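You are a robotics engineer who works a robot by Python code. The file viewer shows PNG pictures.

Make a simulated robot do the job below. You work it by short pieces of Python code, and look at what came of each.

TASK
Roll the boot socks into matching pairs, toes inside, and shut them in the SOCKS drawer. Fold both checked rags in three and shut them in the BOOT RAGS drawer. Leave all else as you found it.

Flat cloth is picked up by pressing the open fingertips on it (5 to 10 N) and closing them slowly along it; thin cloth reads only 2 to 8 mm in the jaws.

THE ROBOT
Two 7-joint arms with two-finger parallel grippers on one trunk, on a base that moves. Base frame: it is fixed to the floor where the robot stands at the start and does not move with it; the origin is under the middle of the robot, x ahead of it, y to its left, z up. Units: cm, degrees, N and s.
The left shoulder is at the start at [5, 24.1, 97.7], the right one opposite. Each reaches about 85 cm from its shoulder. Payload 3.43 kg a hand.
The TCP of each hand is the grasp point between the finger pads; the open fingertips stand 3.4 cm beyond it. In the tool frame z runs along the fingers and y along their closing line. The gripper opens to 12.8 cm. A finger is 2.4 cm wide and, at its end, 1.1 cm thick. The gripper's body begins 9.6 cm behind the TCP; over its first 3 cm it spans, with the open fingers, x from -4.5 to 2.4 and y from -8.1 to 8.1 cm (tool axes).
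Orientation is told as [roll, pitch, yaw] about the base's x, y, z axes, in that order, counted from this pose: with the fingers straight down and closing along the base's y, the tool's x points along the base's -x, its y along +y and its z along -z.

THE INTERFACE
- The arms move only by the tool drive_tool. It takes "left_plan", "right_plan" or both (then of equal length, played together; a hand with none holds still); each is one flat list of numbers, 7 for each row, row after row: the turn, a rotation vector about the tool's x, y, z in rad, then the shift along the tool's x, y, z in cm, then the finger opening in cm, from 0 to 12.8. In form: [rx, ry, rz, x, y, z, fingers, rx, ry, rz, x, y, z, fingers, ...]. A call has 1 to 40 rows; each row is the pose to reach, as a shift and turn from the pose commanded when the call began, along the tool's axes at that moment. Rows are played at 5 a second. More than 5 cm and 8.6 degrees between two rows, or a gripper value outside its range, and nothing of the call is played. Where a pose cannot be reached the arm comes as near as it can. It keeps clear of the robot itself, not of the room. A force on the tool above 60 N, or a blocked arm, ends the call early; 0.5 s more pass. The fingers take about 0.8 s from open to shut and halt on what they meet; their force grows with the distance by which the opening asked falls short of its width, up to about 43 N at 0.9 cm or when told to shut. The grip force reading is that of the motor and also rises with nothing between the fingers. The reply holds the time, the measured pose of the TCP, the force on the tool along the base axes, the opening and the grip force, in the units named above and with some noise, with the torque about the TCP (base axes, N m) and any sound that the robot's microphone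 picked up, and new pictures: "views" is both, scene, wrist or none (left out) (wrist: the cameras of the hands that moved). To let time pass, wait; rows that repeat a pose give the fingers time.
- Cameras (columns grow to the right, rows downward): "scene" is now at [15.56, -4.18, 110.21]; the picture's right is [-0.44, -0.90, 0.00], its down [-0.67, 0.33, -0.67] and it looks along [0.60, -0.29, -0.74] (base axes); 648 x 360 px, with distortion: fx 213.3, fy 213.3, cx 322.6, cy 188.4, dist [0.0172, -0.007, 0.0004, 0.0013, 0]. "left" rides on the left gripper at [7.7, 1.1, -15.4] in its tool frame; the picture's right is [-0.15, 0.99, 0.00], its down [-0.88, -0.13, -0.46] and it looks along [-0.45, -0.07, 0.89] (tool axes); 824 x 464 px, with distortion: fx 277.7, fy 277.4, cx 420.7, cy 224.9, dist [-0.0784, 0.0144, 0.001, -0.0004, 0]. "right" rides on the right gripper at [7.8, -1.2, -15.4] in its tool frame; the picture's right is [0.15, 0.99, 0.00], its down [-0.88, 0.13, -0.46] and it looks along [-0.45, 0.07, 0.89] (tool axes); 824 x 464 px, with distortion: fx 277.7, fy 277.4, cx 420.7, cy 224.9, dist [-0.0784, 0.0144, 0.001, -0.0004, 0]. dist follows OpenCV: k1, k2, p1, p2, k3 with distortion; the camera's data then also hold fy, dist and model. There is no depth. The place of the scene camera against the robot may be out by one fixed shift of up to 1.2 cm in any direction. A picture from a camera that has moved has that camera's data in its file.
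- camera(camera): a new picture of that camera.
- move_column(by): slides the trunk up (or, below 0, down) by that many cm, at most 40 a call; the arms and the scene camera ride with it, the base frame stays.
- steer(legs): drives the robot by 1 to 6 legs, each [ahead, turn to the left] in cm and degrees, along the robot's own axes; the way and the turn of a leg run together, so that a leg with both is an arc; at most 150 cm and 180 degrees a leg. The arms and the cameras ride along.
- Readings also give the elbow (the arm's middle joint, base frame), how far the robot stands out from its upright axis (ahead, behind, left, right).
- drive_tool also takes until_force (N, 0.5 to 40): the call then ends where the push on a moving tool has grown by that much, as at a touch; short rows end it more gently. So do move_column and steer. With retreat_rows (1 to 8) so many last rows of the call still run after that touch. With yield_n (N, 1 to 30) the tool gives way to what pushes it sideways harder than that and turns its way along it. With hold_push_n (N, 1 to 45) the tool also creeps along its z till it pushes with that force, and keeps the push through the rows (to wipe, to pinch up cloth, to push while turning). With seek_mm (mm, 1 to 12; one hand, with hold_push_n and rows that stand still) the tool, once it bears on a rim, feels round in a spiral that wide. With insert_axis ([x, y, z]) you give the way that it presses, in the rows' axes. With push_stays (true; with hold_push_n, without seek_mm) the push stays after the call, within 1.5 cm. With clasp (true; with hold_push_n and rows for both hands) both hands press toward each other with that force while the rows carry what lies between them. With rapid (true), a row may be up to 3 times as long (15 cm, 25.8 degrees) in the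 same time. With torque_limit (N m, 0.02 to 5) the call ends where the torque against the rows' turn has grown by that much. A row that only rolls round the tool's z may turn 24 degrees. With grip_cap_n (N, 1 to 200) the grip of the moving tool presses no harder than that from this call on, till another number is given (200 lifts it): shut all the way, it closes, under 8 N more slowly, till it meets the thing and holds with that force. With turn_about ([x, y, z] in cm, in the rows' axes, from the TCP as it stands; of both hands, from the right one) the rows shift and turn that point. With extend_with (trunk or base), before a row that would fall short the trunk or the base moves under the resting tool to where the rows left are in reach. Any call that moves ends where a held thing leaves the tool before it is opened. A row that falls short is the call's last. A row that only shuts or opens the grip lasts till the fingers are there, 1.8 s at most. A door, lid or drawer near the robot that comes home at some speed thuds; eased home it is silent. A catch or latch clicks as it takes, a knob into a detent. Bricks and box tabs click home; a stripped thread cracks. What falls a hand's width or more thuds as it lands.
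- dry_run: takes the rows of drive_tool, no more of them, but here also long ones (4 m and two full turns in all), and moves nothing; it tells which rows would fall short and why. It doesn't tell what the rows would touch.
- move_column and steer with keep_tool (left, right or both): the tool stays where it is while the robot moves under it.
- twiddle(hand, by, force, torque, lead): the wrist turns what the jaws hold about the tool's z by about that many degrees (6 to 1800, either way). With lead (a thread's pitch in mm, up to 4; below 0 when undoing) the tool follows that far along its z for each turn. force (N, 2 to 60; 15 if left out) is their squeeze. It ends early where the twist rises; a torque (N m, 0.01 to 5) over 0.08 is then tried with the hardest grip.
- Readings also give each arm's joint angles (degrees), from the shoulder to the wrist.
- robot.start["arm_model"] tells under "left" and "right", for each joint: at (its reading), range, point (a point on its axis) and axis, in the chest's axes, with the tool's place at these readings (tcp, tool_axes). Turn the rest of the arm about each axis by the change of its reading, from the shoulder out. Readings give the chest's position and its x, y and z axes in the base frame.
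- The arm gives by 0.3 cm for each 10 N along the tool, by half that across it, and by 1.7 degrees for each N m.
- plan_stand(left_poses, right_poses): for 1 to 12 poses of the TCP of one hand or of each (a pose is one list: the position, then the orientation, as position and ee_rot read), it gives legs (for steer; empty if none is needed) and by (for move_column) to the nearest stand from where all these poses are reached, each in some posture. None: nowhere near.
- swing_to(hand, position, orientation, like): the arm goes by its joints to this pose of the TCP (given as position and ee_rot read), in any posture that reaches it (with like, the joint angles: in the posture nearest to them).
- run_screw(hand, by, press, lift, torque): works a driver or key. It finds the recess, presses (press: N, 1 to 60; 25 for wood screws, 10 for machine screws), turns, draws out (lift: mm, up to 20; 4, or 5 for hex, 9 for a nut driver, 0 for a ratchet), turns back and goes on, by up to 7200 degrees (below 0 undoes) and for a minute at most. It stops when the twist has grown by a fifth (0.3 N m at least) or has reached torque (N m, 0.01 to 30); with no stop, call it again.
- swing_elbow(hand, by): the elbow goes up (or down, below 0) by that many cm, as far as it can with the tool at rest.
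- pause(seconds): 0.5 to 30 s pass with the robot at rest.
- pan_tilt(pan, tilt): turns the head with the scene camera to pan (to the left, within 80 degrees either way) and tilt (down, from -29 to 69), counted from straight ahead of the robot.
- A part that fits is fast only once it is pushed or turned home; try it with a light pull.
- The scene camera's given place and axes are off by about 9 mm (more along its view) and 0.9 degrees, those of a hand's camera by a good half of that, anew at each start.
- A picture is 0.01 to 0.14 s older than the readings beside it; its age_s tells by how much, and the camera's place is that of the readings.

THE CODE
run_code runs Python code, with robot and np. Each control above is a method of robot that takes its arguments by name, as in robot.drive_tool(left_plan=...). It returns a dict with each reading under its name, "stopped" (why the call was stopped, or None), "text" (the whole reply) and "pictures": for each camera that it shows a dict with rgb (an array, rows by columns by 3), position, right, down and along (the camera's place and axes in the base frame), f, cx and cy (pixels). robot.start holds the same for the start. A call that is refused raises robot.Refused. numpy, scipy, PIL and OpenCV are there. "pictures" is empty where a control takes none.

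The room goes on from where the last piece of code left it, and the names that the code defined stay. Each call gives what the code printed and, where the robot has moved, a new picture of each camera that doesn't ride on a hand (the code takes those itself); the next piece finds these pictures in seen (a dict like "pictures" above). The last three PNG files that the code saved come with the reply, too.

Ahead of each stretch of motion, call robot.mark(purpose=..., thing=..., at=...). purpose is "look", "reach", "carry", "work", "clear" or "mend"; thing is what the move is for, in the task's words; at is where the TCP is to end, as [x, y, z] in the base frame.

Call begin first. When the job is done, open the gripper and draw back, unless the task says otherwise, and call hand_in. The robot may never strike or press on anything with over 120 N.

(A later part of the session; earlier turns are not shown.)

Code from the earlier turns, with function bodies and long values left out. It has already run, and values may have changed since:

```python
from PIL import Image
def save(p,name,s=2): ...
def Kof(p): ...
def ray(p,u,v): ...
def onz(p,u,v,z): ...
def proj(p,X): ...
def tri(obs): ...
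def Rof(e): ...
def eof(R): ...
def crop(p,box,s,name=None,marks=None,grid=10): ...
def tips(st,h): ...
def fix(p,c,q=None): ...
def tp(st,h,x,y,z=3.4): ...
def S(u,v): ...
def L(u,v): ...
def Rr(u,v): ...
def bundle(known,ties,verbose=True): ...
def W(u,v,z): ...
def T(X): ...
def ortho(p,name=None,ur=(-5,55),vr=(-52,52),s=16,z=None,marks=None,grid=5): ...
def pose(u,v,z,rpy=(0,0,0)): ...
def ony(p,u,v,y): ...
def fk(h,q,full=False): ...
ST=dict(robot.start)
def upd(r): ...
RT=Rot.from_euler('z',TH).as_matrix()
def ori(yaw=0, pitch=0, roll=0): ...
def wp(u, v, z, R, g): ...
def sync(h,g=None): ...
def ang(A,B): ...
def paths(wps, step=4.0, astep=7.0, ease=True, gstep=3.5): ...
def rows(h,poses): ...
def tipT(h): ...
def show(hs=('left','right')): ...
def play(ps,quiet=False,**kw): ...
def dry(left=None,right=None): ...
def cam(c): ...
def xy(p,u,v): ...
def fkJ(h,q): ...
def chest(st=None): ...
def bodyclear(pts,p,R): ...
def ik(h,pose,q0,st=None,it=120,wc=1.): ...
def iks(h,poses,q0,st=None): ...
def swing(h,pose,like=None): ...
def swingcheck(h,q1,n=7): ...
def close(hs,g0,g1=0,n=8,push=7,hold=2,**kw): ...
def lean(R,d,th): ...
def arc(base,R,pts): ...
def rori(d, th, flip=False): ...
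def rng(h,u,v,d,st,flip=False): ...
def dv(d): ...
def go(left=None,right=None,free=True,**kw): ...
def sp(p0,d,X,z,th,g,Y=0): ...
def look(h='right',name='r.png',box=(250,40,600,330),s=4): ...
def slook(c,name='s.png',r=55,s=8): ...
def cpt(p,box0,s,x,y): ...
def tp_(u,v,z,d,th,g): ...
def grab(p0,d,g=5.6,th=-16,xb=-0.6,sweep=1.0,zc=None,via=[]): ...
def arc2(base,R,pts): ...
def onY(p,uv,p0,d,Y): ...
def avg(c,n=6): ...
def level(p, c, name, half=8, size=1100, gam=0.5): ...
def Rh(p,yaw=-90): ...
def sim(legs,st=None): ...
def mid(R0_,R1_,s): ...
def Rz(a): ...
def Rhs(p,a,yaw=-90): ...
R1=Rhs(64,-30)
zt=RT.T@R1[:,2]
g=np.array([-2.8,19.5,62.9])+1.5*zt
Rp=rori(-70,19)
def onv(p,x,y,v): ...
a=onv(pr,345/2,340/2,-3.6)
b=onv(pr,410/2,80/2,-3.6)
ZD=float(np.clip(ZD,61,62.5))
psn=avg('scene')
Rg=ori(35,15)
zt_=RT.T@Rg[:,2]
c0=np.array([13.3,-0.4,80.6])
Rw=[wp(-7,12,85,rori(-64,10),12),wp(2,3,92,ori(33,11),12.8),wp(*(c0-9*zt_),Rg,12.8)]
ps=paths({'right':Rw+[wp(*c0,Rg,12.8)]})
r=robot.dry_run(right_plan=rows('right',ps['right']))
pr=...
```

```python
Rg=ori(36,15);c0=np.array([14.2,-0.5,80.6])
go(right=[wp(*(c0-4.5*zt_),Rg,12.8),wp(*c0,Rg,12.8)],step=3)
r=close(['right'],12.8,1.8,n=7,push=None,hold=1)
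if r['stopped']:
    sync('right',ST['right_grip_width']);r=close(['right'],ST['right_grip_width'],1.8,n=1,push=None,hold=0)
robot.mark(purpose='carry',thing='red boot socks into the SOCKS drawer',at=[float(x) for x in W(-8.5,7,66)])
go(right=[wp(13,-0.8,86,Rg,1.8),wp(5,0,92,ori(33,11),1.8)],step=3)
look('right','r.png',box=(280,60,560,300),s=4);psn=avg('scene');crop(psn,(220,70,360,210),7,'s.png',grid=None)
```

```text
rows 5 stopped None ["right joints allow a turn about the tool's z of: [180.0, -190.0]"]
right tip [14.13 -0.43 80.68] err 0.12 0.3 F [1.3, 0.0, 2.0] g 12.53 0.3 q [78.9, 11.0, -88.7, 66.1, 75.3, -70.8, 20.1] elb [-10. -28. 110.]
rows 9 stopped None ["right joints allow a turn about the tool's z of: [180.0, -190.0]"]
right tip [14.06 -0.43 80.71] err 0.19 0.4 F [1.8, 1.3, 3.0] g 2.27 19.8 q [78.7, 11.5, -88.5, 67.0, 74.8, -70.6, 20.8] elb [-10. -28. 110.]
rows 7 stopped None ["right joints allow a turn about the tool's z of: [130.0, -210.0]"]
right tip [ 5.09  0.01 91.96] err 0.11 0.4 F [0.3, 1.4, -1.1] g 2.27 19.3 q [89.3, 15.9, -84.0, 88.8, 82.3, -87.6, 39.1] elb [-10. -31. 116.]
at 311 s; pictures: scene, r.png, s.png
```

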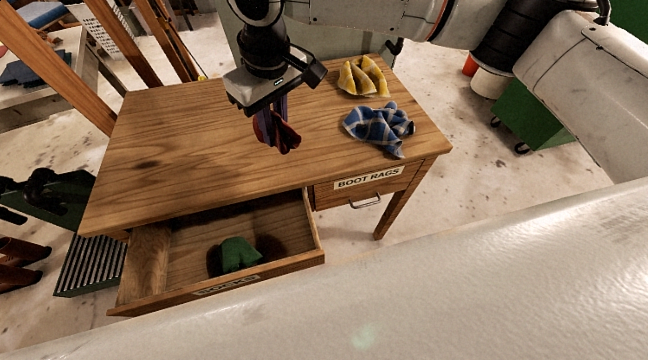

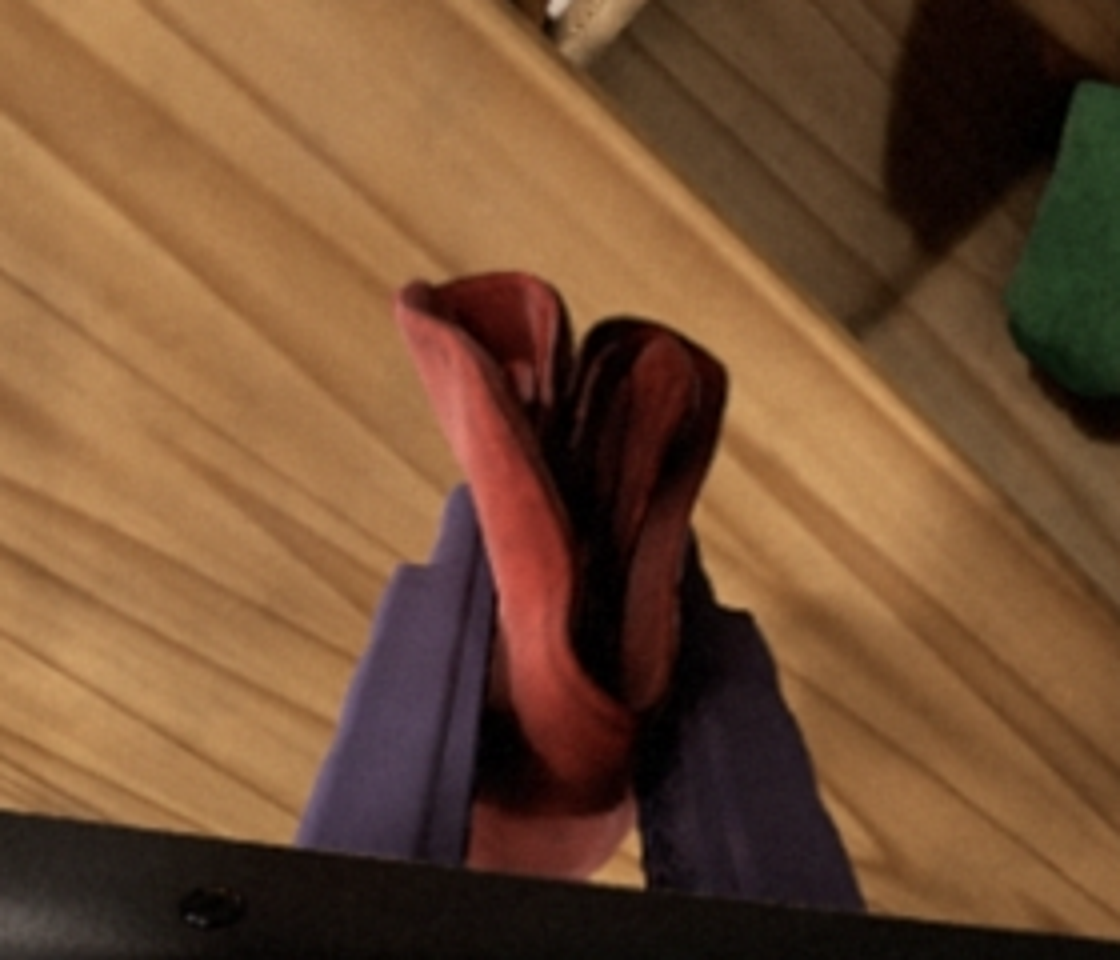

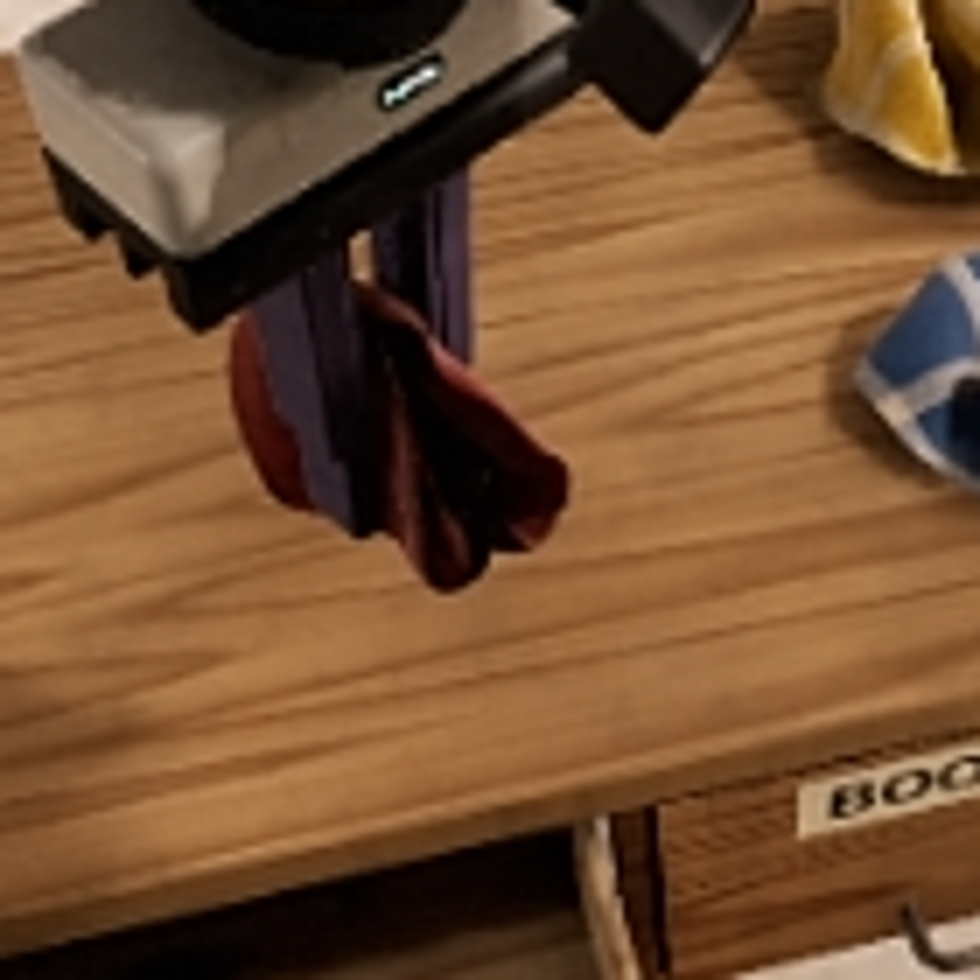

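```python
Rp=ori(14,3)
Rw=[wp(-5,2.5,89,ori(24,6),1.8),wp(-7.8,4.3,78,ori(16,3),1.8),wp(-8,4.8,68,Rp,1.8),wp(-8,5.3,62.0,Rp,1.8)]
sync('right');ps=paths({'right':Rw});r=robot.dry_run(right_plan=rows('right',ps['right']));print(len(ps['right']),r['text'])
if 'fall short' not in r['text']:
    r=go(right=Rw,step=3.3)
    if not r['stopped']:
        robot.mark(purpose='clear',thing='red boot socks',at=[float(x) for x in W(-8,5,76)])
        go(right=[wp(-8,5.3,62.2,Rp,5),wp(-8,5.3,63,Rp,9.5),wp(-8,5.3,73,Rp,10.5)],step=2.5,gstep=1.4)
    look('right','r.png',box=(250,40,600,300),s=4);psn=avg('scene');crop(psn,(190,160,340,300),7,'s.png',grid=None)
```

```text
12 every row is in reach
rows 14 stopped None ["right joints allow a turn about the tool's z of: [130.0, -250.0]"]
right tip [-8.05  5.36 61.98] err 0.06 0.4 F [1.0, 0.5, 1.7] g 2.24 18.9 q [60.8, 1.3, -105.7, 77.7, 60.2, -68.6, 72.0] elb [-14. -23. 100.]
rows 11 stopped None ["right joints allow a turn about the tool's z of: [130.0, -250.0]"]
right tip [-7.98  5.32 72.99] err 0.02 0.4 F [-0.4, 0.2, 1.0] g 10.56 0.1 q [71.7, 4.7, -99.4, 92.5, 67.8, -79.7, 77.6] elb [-11. -24. 106.]
at 317 s; pictures: scene, r.png, s.png
```

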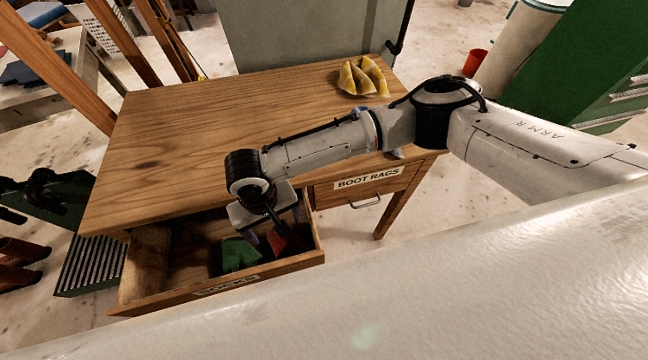

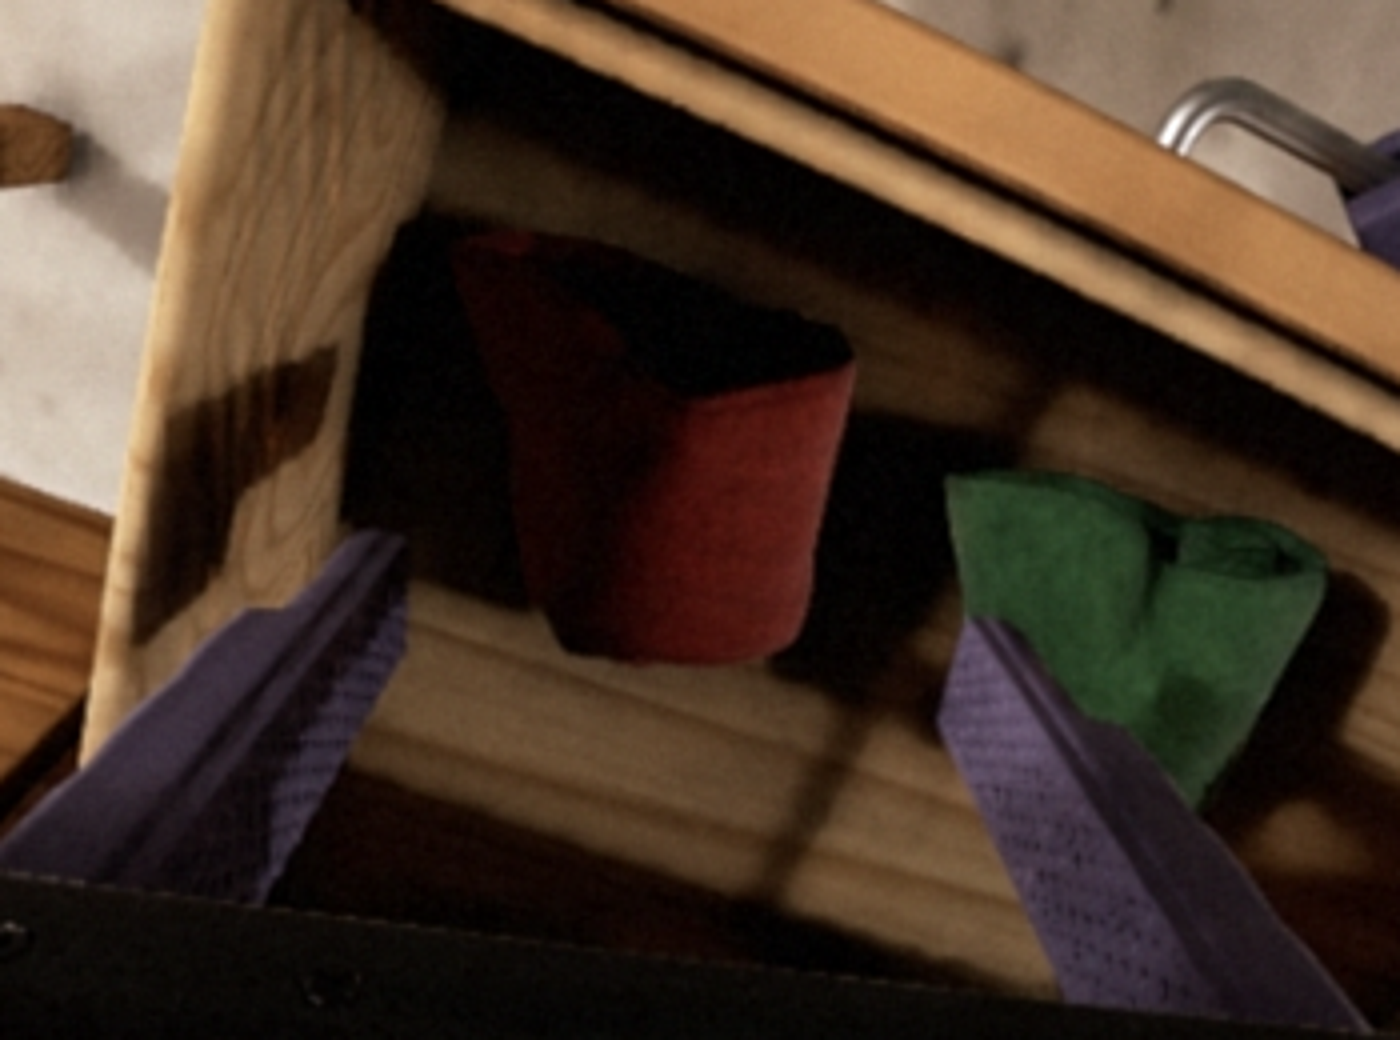

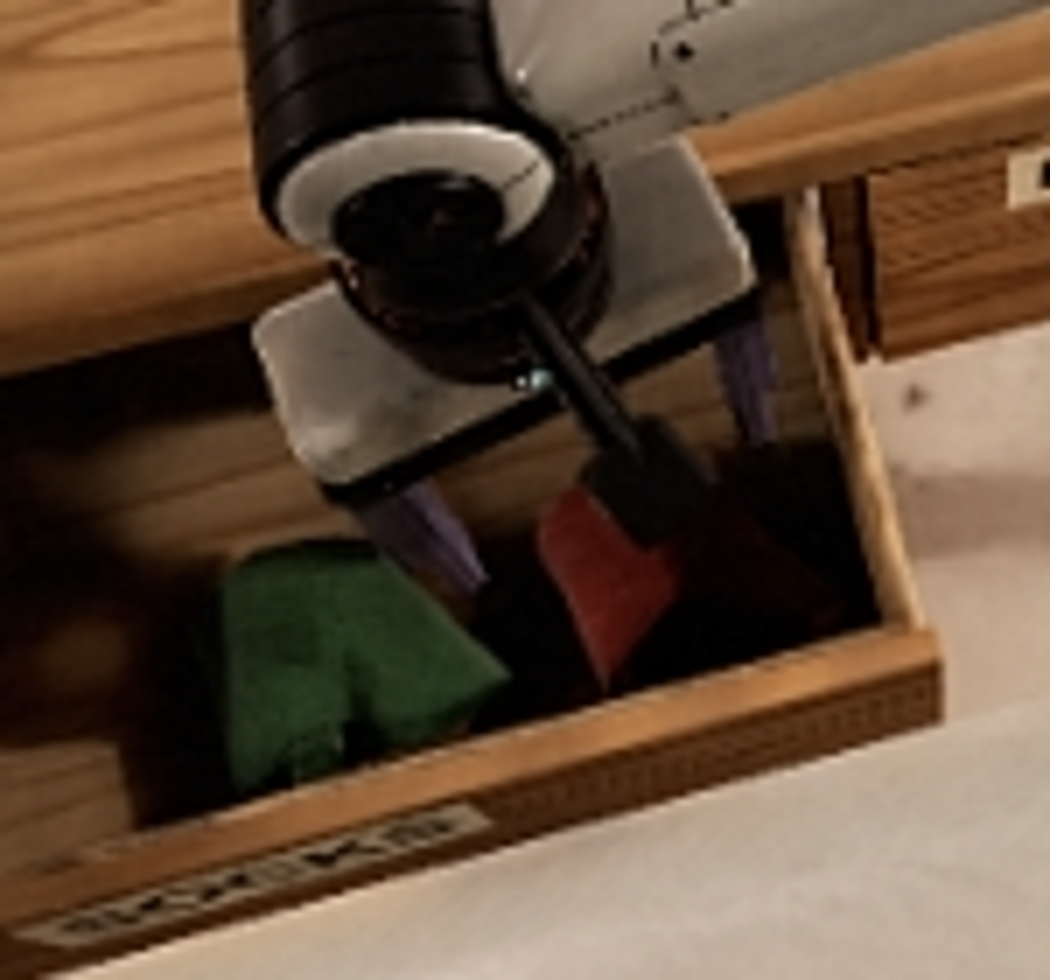

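```python
pr=avg('right',16);a=pr['f32'][80:230,340:500]
a=(np.clip(a/110,0,1)**0.45*255).astype('u1');Image.fromarray(a).resize((1280,1200),Image.BICUBIC).save('r.png')
```

```text
at 317 s; pictures: r.png
```

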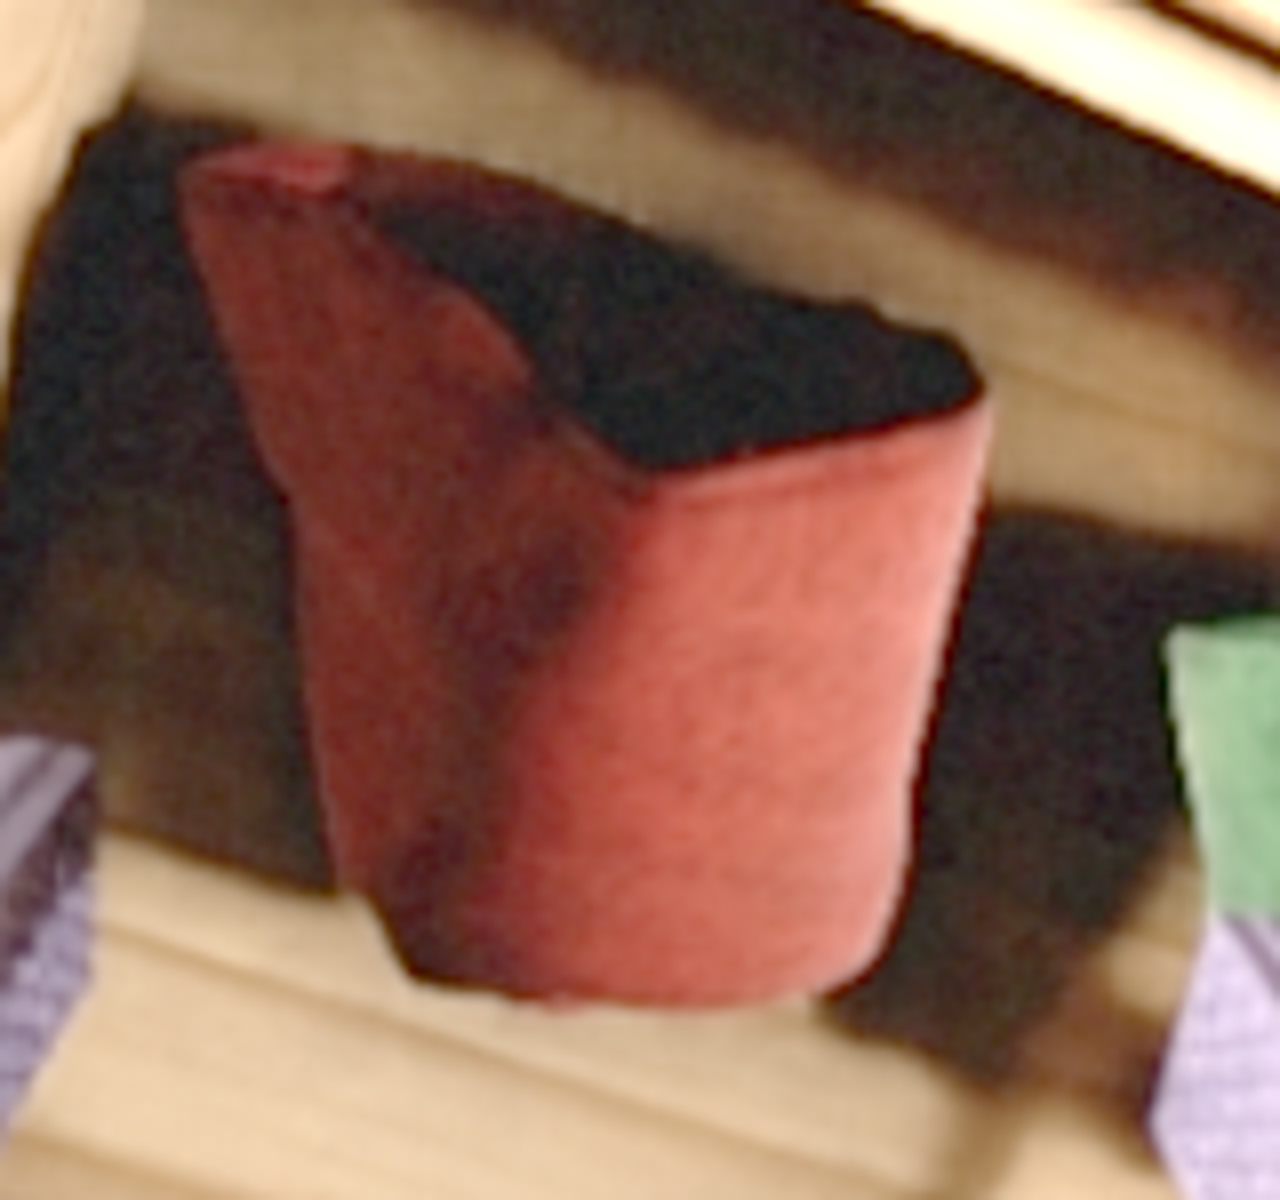

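```python
robot.mark(purpose='clear',thing='red boot socks',at=[float(x) for x in W(-11,-29,101)])
Rw=[wp(-8.5,3,86,ori(12,3),9),wp(-10,-14,95,ori(5,3),6),wp(-10,-29,98,ori(0,3),5)]
go(right=Rw)
sync('left',0);t=tipT('left')
robot.mark(purpose='work',thing='SOCKS drawer',at=[float(x) for x in wp(*g,R1,0)[0]])
r=go(left=[wp(-3.0,18.74,62.3,R1,0)],step=2.2,free=False,yield_n=8)
r=go(left=[wp(-0.9,18.74,62.3,R1,0)],step=0.45,free=False,ease=False,until_force=9)
print(r['text'][:600])
```

```text
rows 14 stopped None ["right joints allow a turn about the tool's z of: [110.0, -230.0]"]
right tip [ -9.9  -28.94  98.12] err 0.17 0.5 F [-1.7, 0.3, -0.4] g 5.13 0.1 q [89.5, 69.7, -69.3, 126.7, 99.5, -104.8, 57.2] elb [-28. -52. 116.]
rows 10 stopped None ["left joints allow a turn about the tool's z of: [280.0, -100.0]"]
left tip [-3.83 18.74 62.26] err 0.81 0.6 F [-4.5, 0.9, 3.3] g 0.97 43.0 q [0.1, 50.2, -61.3, 88.4, -113.2, -24.7, 76.9] elb [-39.  47.  94.]
rows 7 stopped stopped in row 7 (left hand): the force on the tool changed by as much as was asked; the commanded pose now lies on the row's line, as far along as the tool got ["left joints allow a turn about the tool's z of: [280.0, -100.0]", 'heard: click', "stopped in row 7 (left hand): the force on the tool changed by as much as was asked; the commanded pose now lies on the row's line, as far along as the tool got"]
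left tip [-1.71 18.74 62.26] err 0.79 0.6 F [0.3, -0.4, 4.0] g 0.97 43.5 q [3.6, 49.2, -62.4, 86.2, -113.8, -23.5, 79.1] elb [-38.  47.  94.]
clock: 324.6
left_position: [49.08, -1.68, 63.55]
left_ee_rot: [67.0, -13.2, -133.4]
left_contact_force: [0.3, -0.4, 4.0]
left_wrist_torque: [0.07, 0.73, -0.25]
left_grip_width: 0.97
left_grasp_force: 43.5
left_joint angles: [3.6, 49.2, -62.4, 86.2, -113.8, -23.5, 79.1]
left_elbow: [24.1, 32.7, 94.2]
right_position: [30.05, -47.6, 101.55]
right_ee_rot: [-0.1, -2.9, -15.7]
right_contact_force: [-0.7, 0.1, -0.7]
right_wrist_torque: [0.31, -0.05, 0.0]
right_grip_width: 5.13
right_grasp_force: 0.0
right_joint angles: [89.5, 69.7, -69.3, 126.8, 99.7, -104.8, 57.6]
right_elbow: [6.5, -65.2, 116.3]
l
at 325 s; pictures: scene
```

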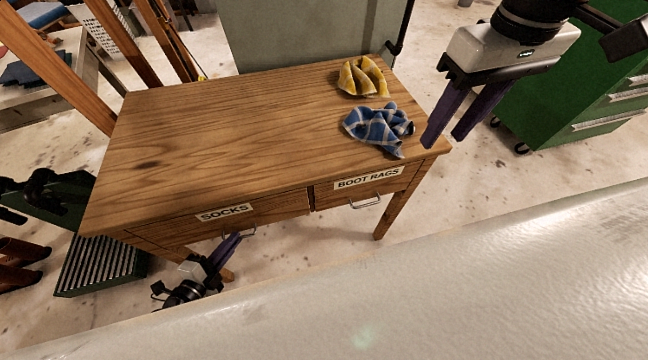

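```python
pr0=avg('right');ps0=avg('scene')
robot.mark(purpose='clear',thing='SOCKS drawer handle',at=[float(x) for x in W(-8,16,98)])
sync('left',0);t=tipT('left');Rl=ori(-40,6)
Lw=[wp(*t,R1,3.4),wp(*(t-6*zt),R1,4),wp(-9,20,72,mid(R1,Rl,.6),4.5),wp(-8,18,84,mid(R1,Rl,.95),5),wp(-7,16,95,Rl,5)]
ps=paths({'left':Lw});r=robot.dry_run(left_plan=rows('left',ps['left']));print(len(ps['left']),r['text'])
if 'fall short' not in r['text']:
    close(['left'],0,3.4,n=1,push=None,hold=0) if False else None
    go(left=Lw,gstep=1.2)
    robot.mark(purpose='reach',thing='blue checked rag',at=[float(x) for x in W(13,-29,101)])
    r=upd(robot.steer(legs=[[23,0]]));print(r['stopped'],ST['robot x, y, heading'],T(ST['chest position']).round(1));sync('left');sync('right');show()
    pr=avg('right');psn=avg('scene');save(pr,'r.png',2);save(pr0,'r0.png',2);crop(psn,(340,50,540,220),6,'s.png',grid=None)
```

```text
20 every row is in reach
rows 21 stopped None ["left joints allow a turn about the tool's z of: [210.0, -130.0]"]
left tip [-7.35 15.57 95.06] err 0.62 1.1 F [2.7, -4.5, 1.2] g 4.89 0.1 q [71.5, 41.1, -56.2, 125.0, 85.3, -111.2, 37.9] elb [-17.  43. 109.]
None [26.73, -16.39, -16.1] [-22.1   0.2 115.8]
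left tip [15.79 15.49 95.03] err 0.0 0.0 F [2.3, -3.5, -0.5] g 4.89 0.0 q [71.5, 41.0, -56.2, 125.0, 85.3, -111.2, 38.0] elb [  7.  43. 109.]
right tip [ 13.23 -28.96  98.13] err 0.0 0.0 F [-0.5, 0.4, 0.8] g 5.13 0.0 q [89.5, 69.7, -69.3, 126.8, 99.6, -104.7, 57.7] elb [ -5. -52. 116.]
at 332 s; pictures: scene, r.png, r0.png, s.png
```

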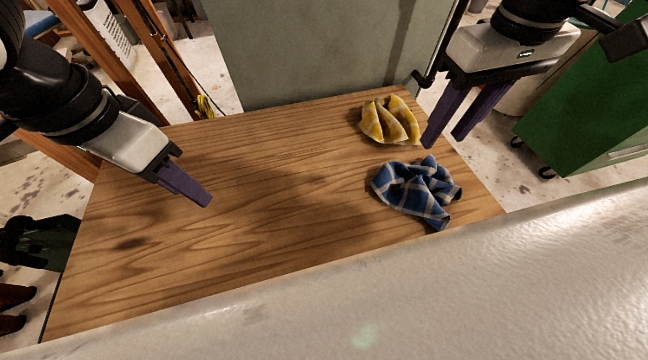

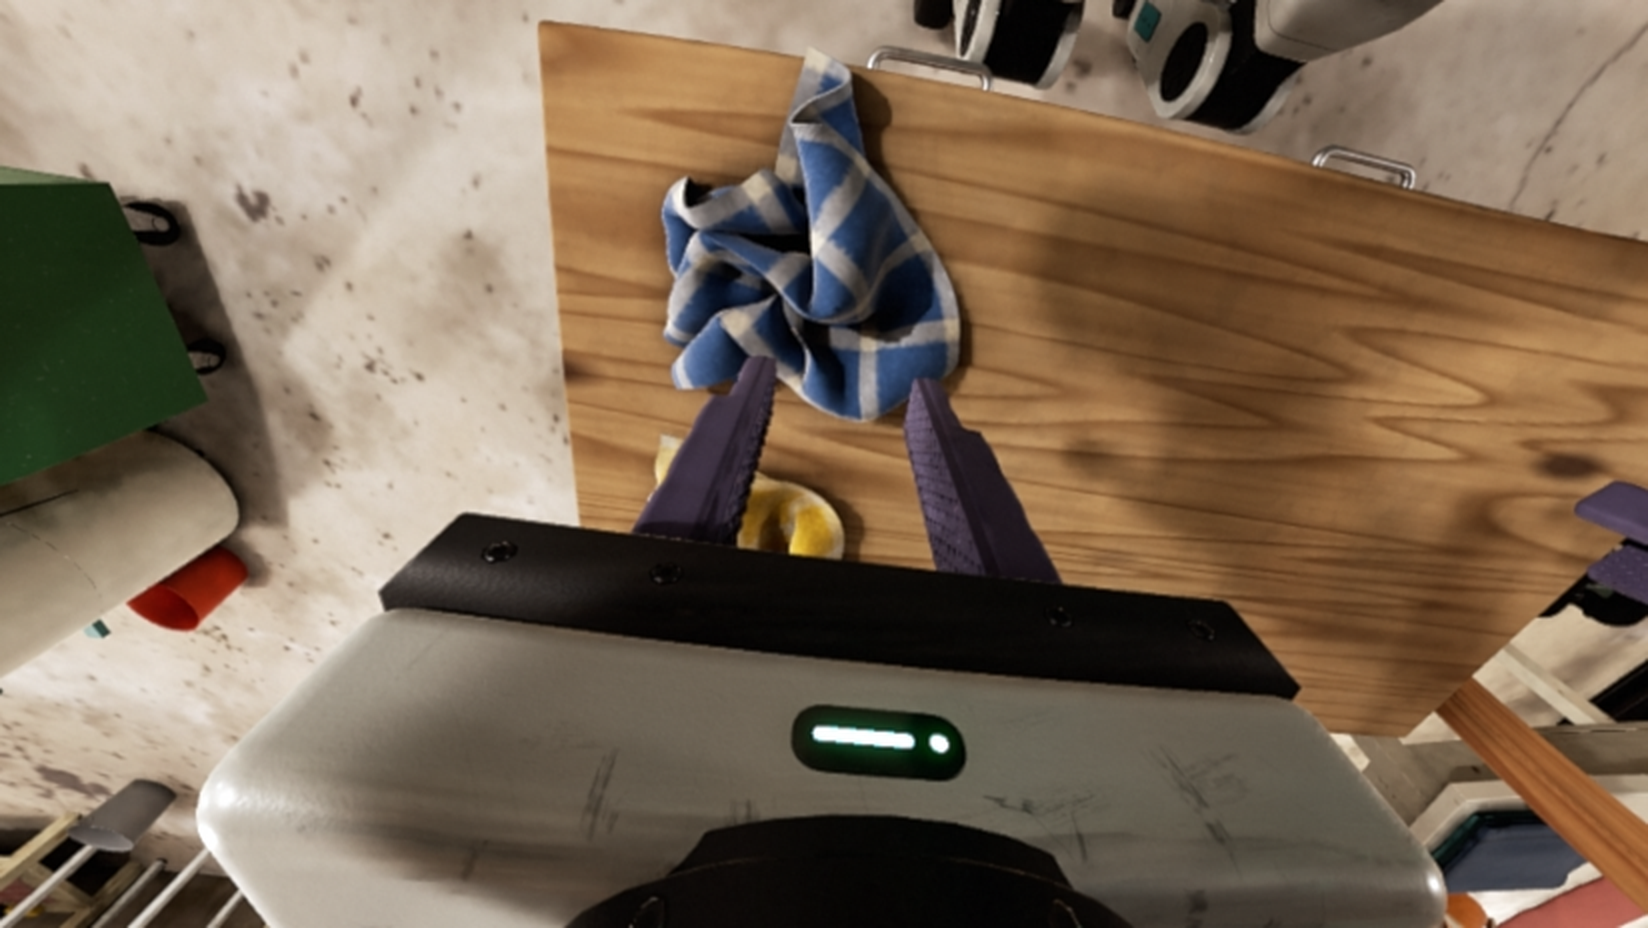

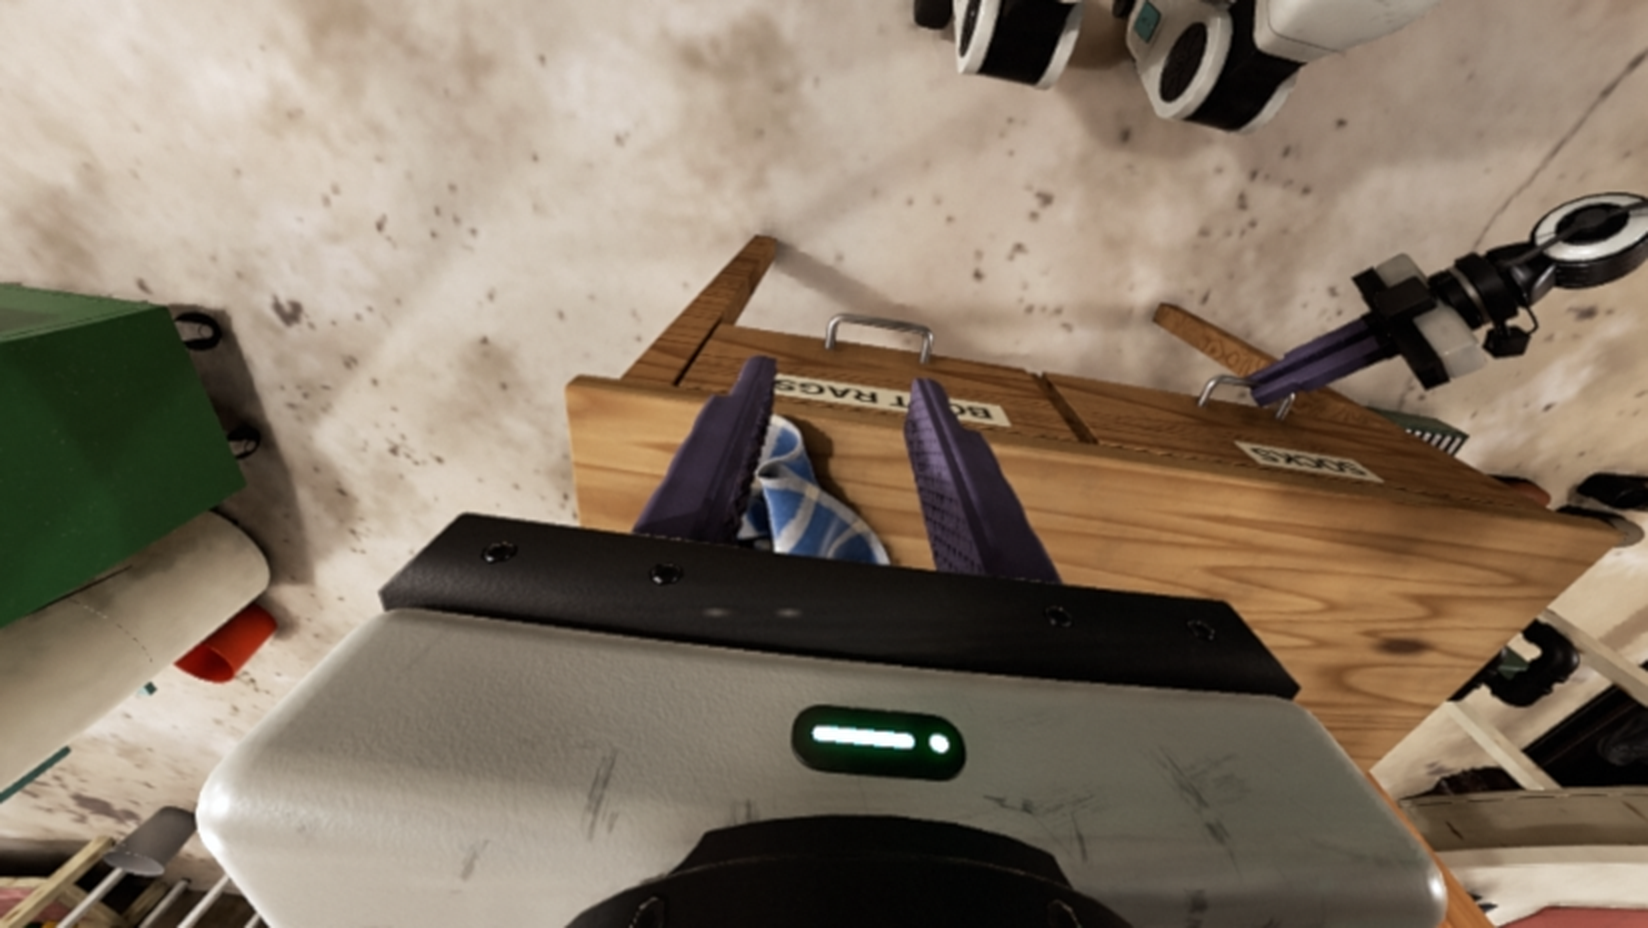

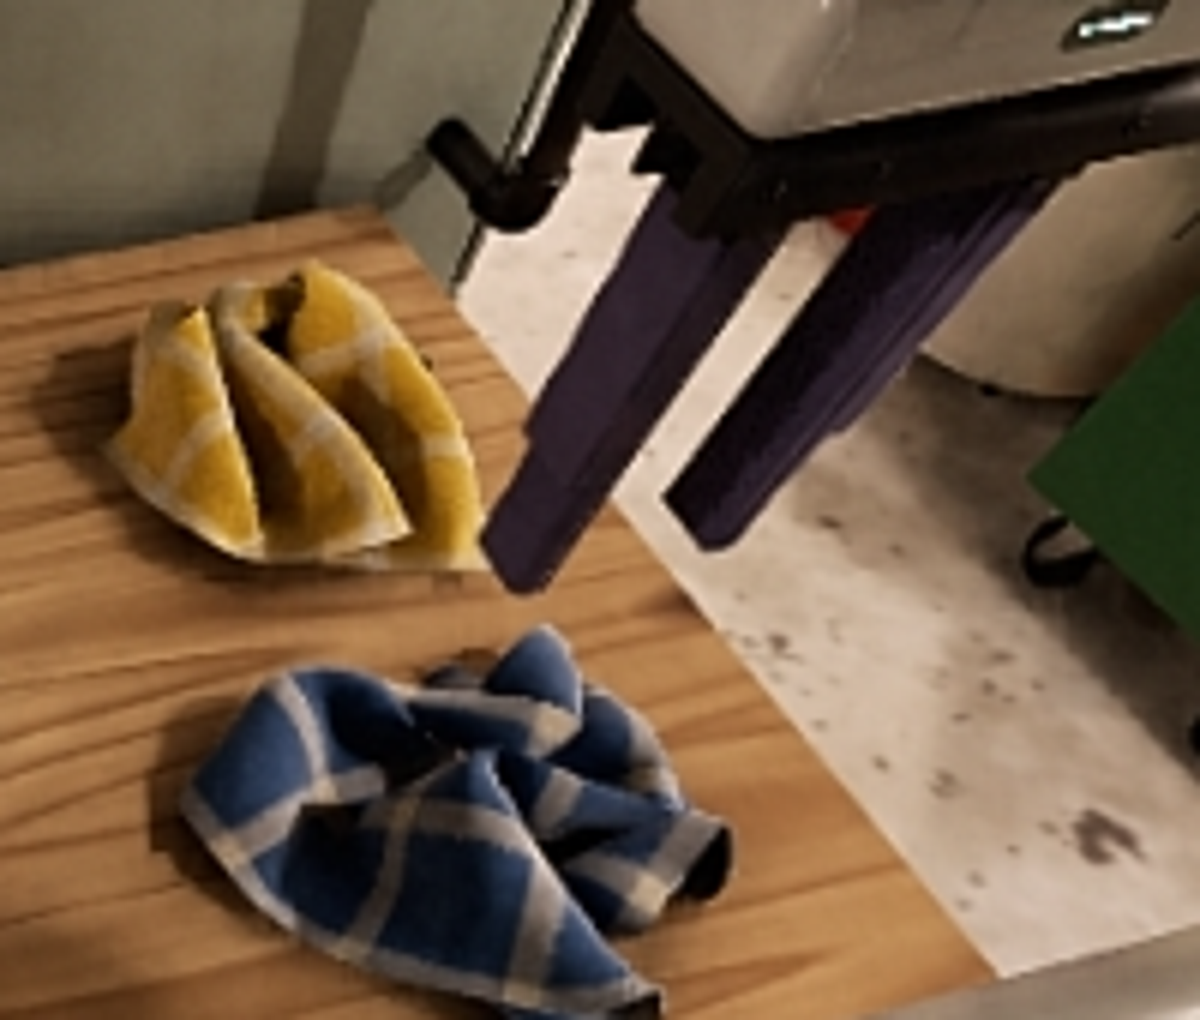

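```python
pr=avg('right',12)
ortho(pr,'o.png',ur=(-4,30),vr=(-50,-16),s=36,z=81)
ortho(psn,'o2.png',ur=(-4,56),vr=(-52,-16),s=22,z=82)
pl=avg('left');save(pl,'l.png',2)
```

```text
at 332 s; pictures: o.png, o2.png, l.png
```

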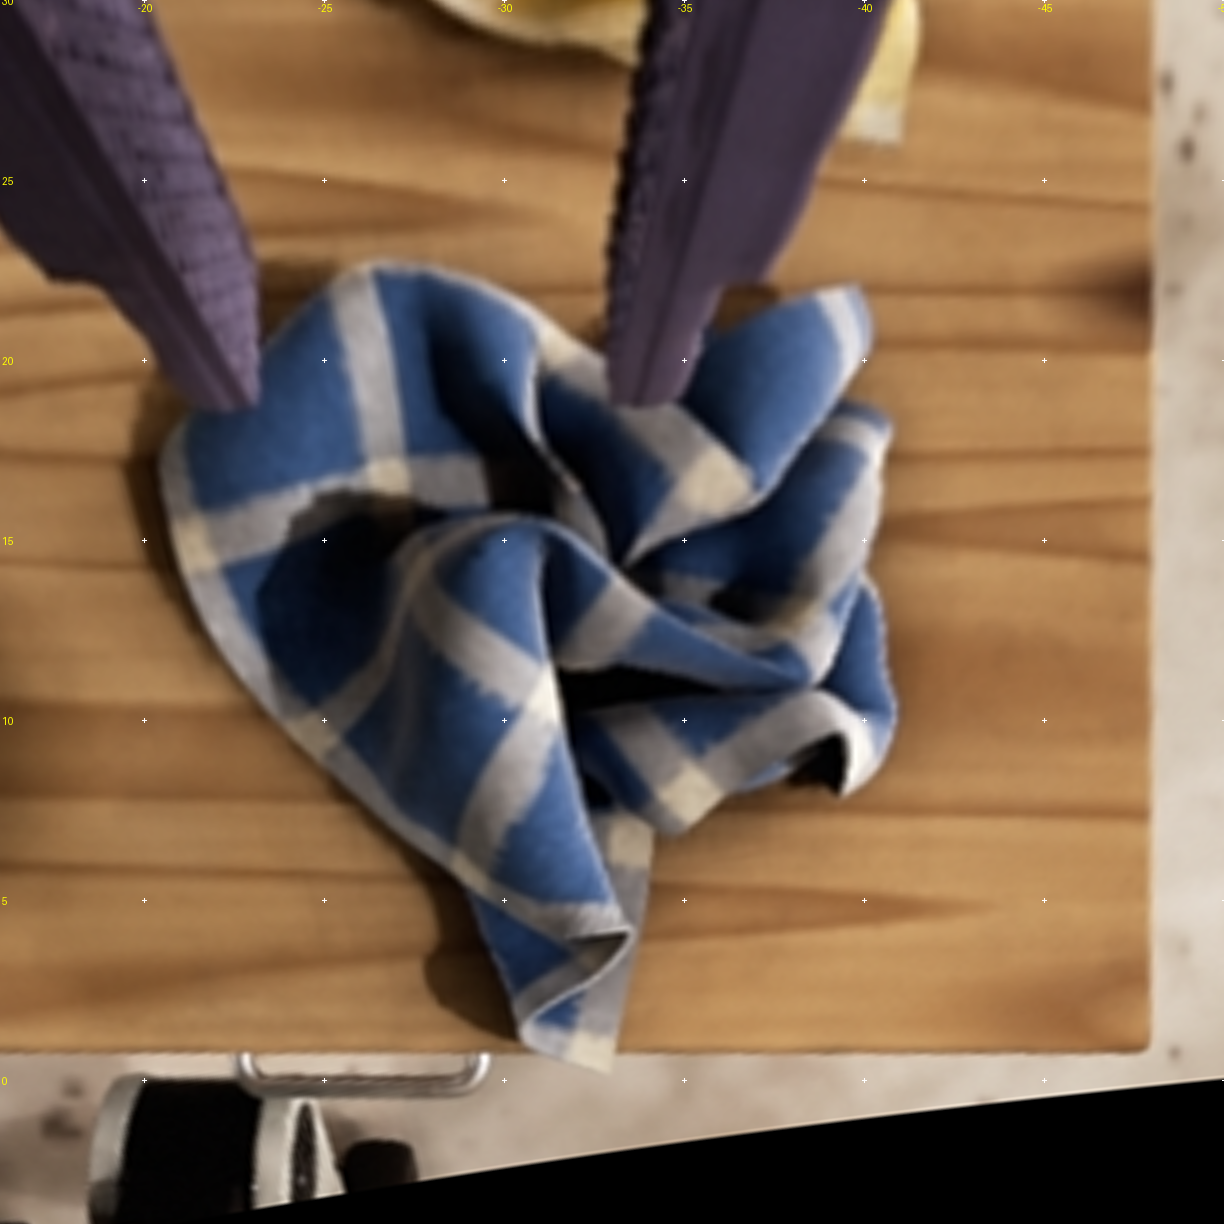

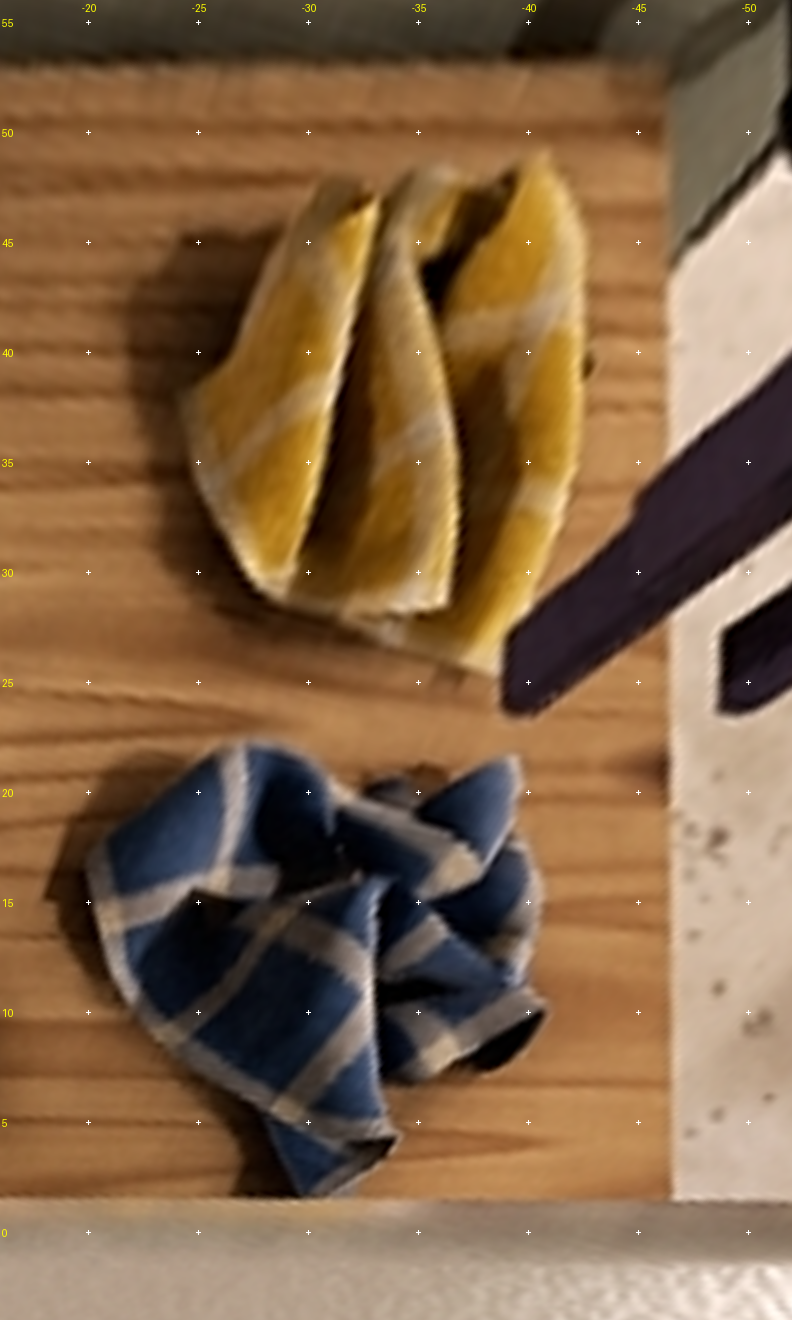

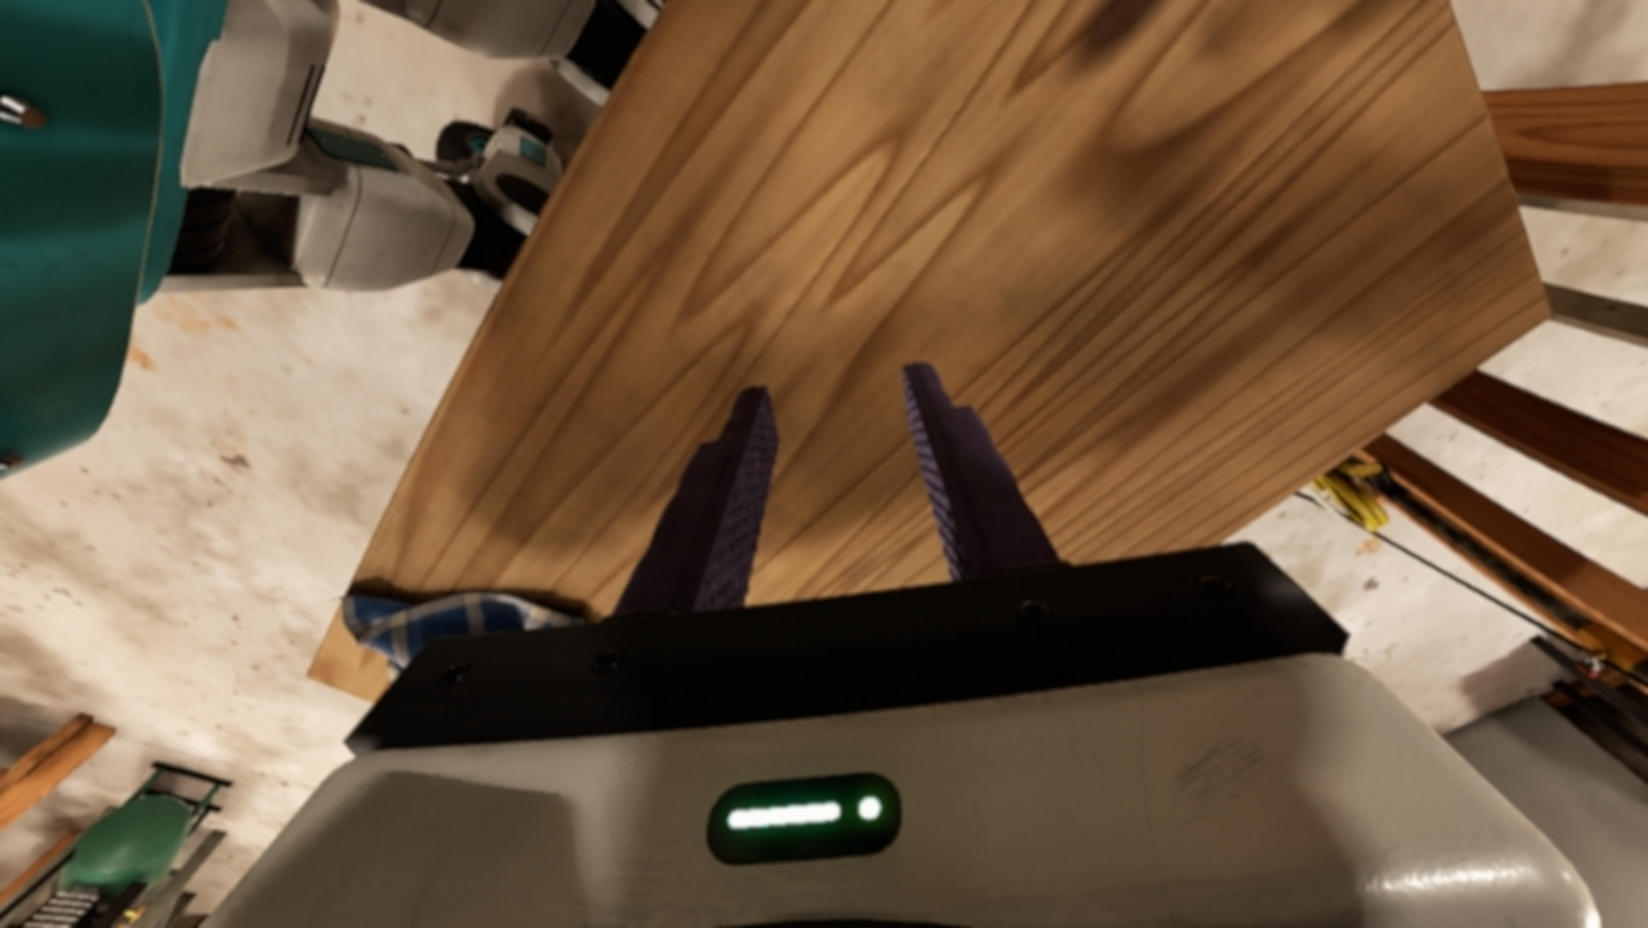

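```python
qr=np.array(ST['right_joint angles']);ql=np.array(ST['left_joint angles'])
for pz in(0,6):
    Ra=ori(5,pz)
    Rw=[wp(3,-31.5,90,Ra,4.8),wp(1.4,-31.9,80.3,Ra,4.8),wp(8,-30,92,ori(20,0),0),wp(18,-22,110,Rh(25,60),0),wp(28,-10,124,Rh(55,90),0)]
    iks('right',Rw,qr)
    sync('right');ps=paths({'right':Rw});r=robot.dry_run(right_plan=rows('right',ps['right']));print(len(ps['right']),r['text'])
ortho(pr,'o.png',ur=(-3,9),vr=(-38,-26),s=80,z=80.2,grid=1)
```

```text
right [ 63.  91. -60. 143.  93. -91.  50.] err 1.6 3.2 body 19.1 elb [-16. -55. 116.]
right [ 40.  92. -64. 143.  70. -75.  52.] err 1.7 2.5 body 19.5 elb [-16. -55. 116.]
right [100.  80. -93. 137.  96. -93.  37.] err 0.0 0.0 body 20.1 elb [-10. -54. 117.]
right [133.  58. -95. 128. 104. -92.   9.] err 0.0 0.0 body 15.1 elb [ -4. -49. 128.]
right [137.  34. -91. 116.  81. -88.  -8.] err 0.0 0.0 body 11.3 elb [  1. -39. 135.]
25 right hand would fall short: row 4, 5, 6, 7, 8 (row 4: joint 4 at its end (1 is at the shoulder); short by 1.7 cm and 1.0 degrees; another posture of the arm reaches the last pose; with extend_with the robot looks for a place from which the rows are in reach)
right [ 49. 101. -48. 143.  90. -81.  48.] err 5.0 8.3 body 20.8 elb [-20. -55. 120.]
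right [ 29.  99. -59. 143.  62. -65.  55.] err 5.2 7.1 body 21.5 elb [-18. -55. 119.]
right [100.  80. -93. 137.  96. -93.  37.] err 0.0 0.0 body 20.1 elb [-10. -54. 117.]
right [133.  58. -95. 128. 104. -92.   9.] err 0.0 0.0 body 15.1 elb [ -4. -49. 128.]
right [137.  34. -91. 116.  81. -88.  -8.] err 0.0 0.0 body 11.3 elb [  1. -39. 135.]
27 right hand would fall short: row 4, 5, 6, 7, 8, 9 (row 4: joint 4 at its end (1 is at the shoulder); short by 3.4 cm and 2.0 degrees; another posture of the arm reaches the last pose; with extend_with the robot looks for a place from which the rows are in reach)
at 332 s; pictures: scene, o.png
```

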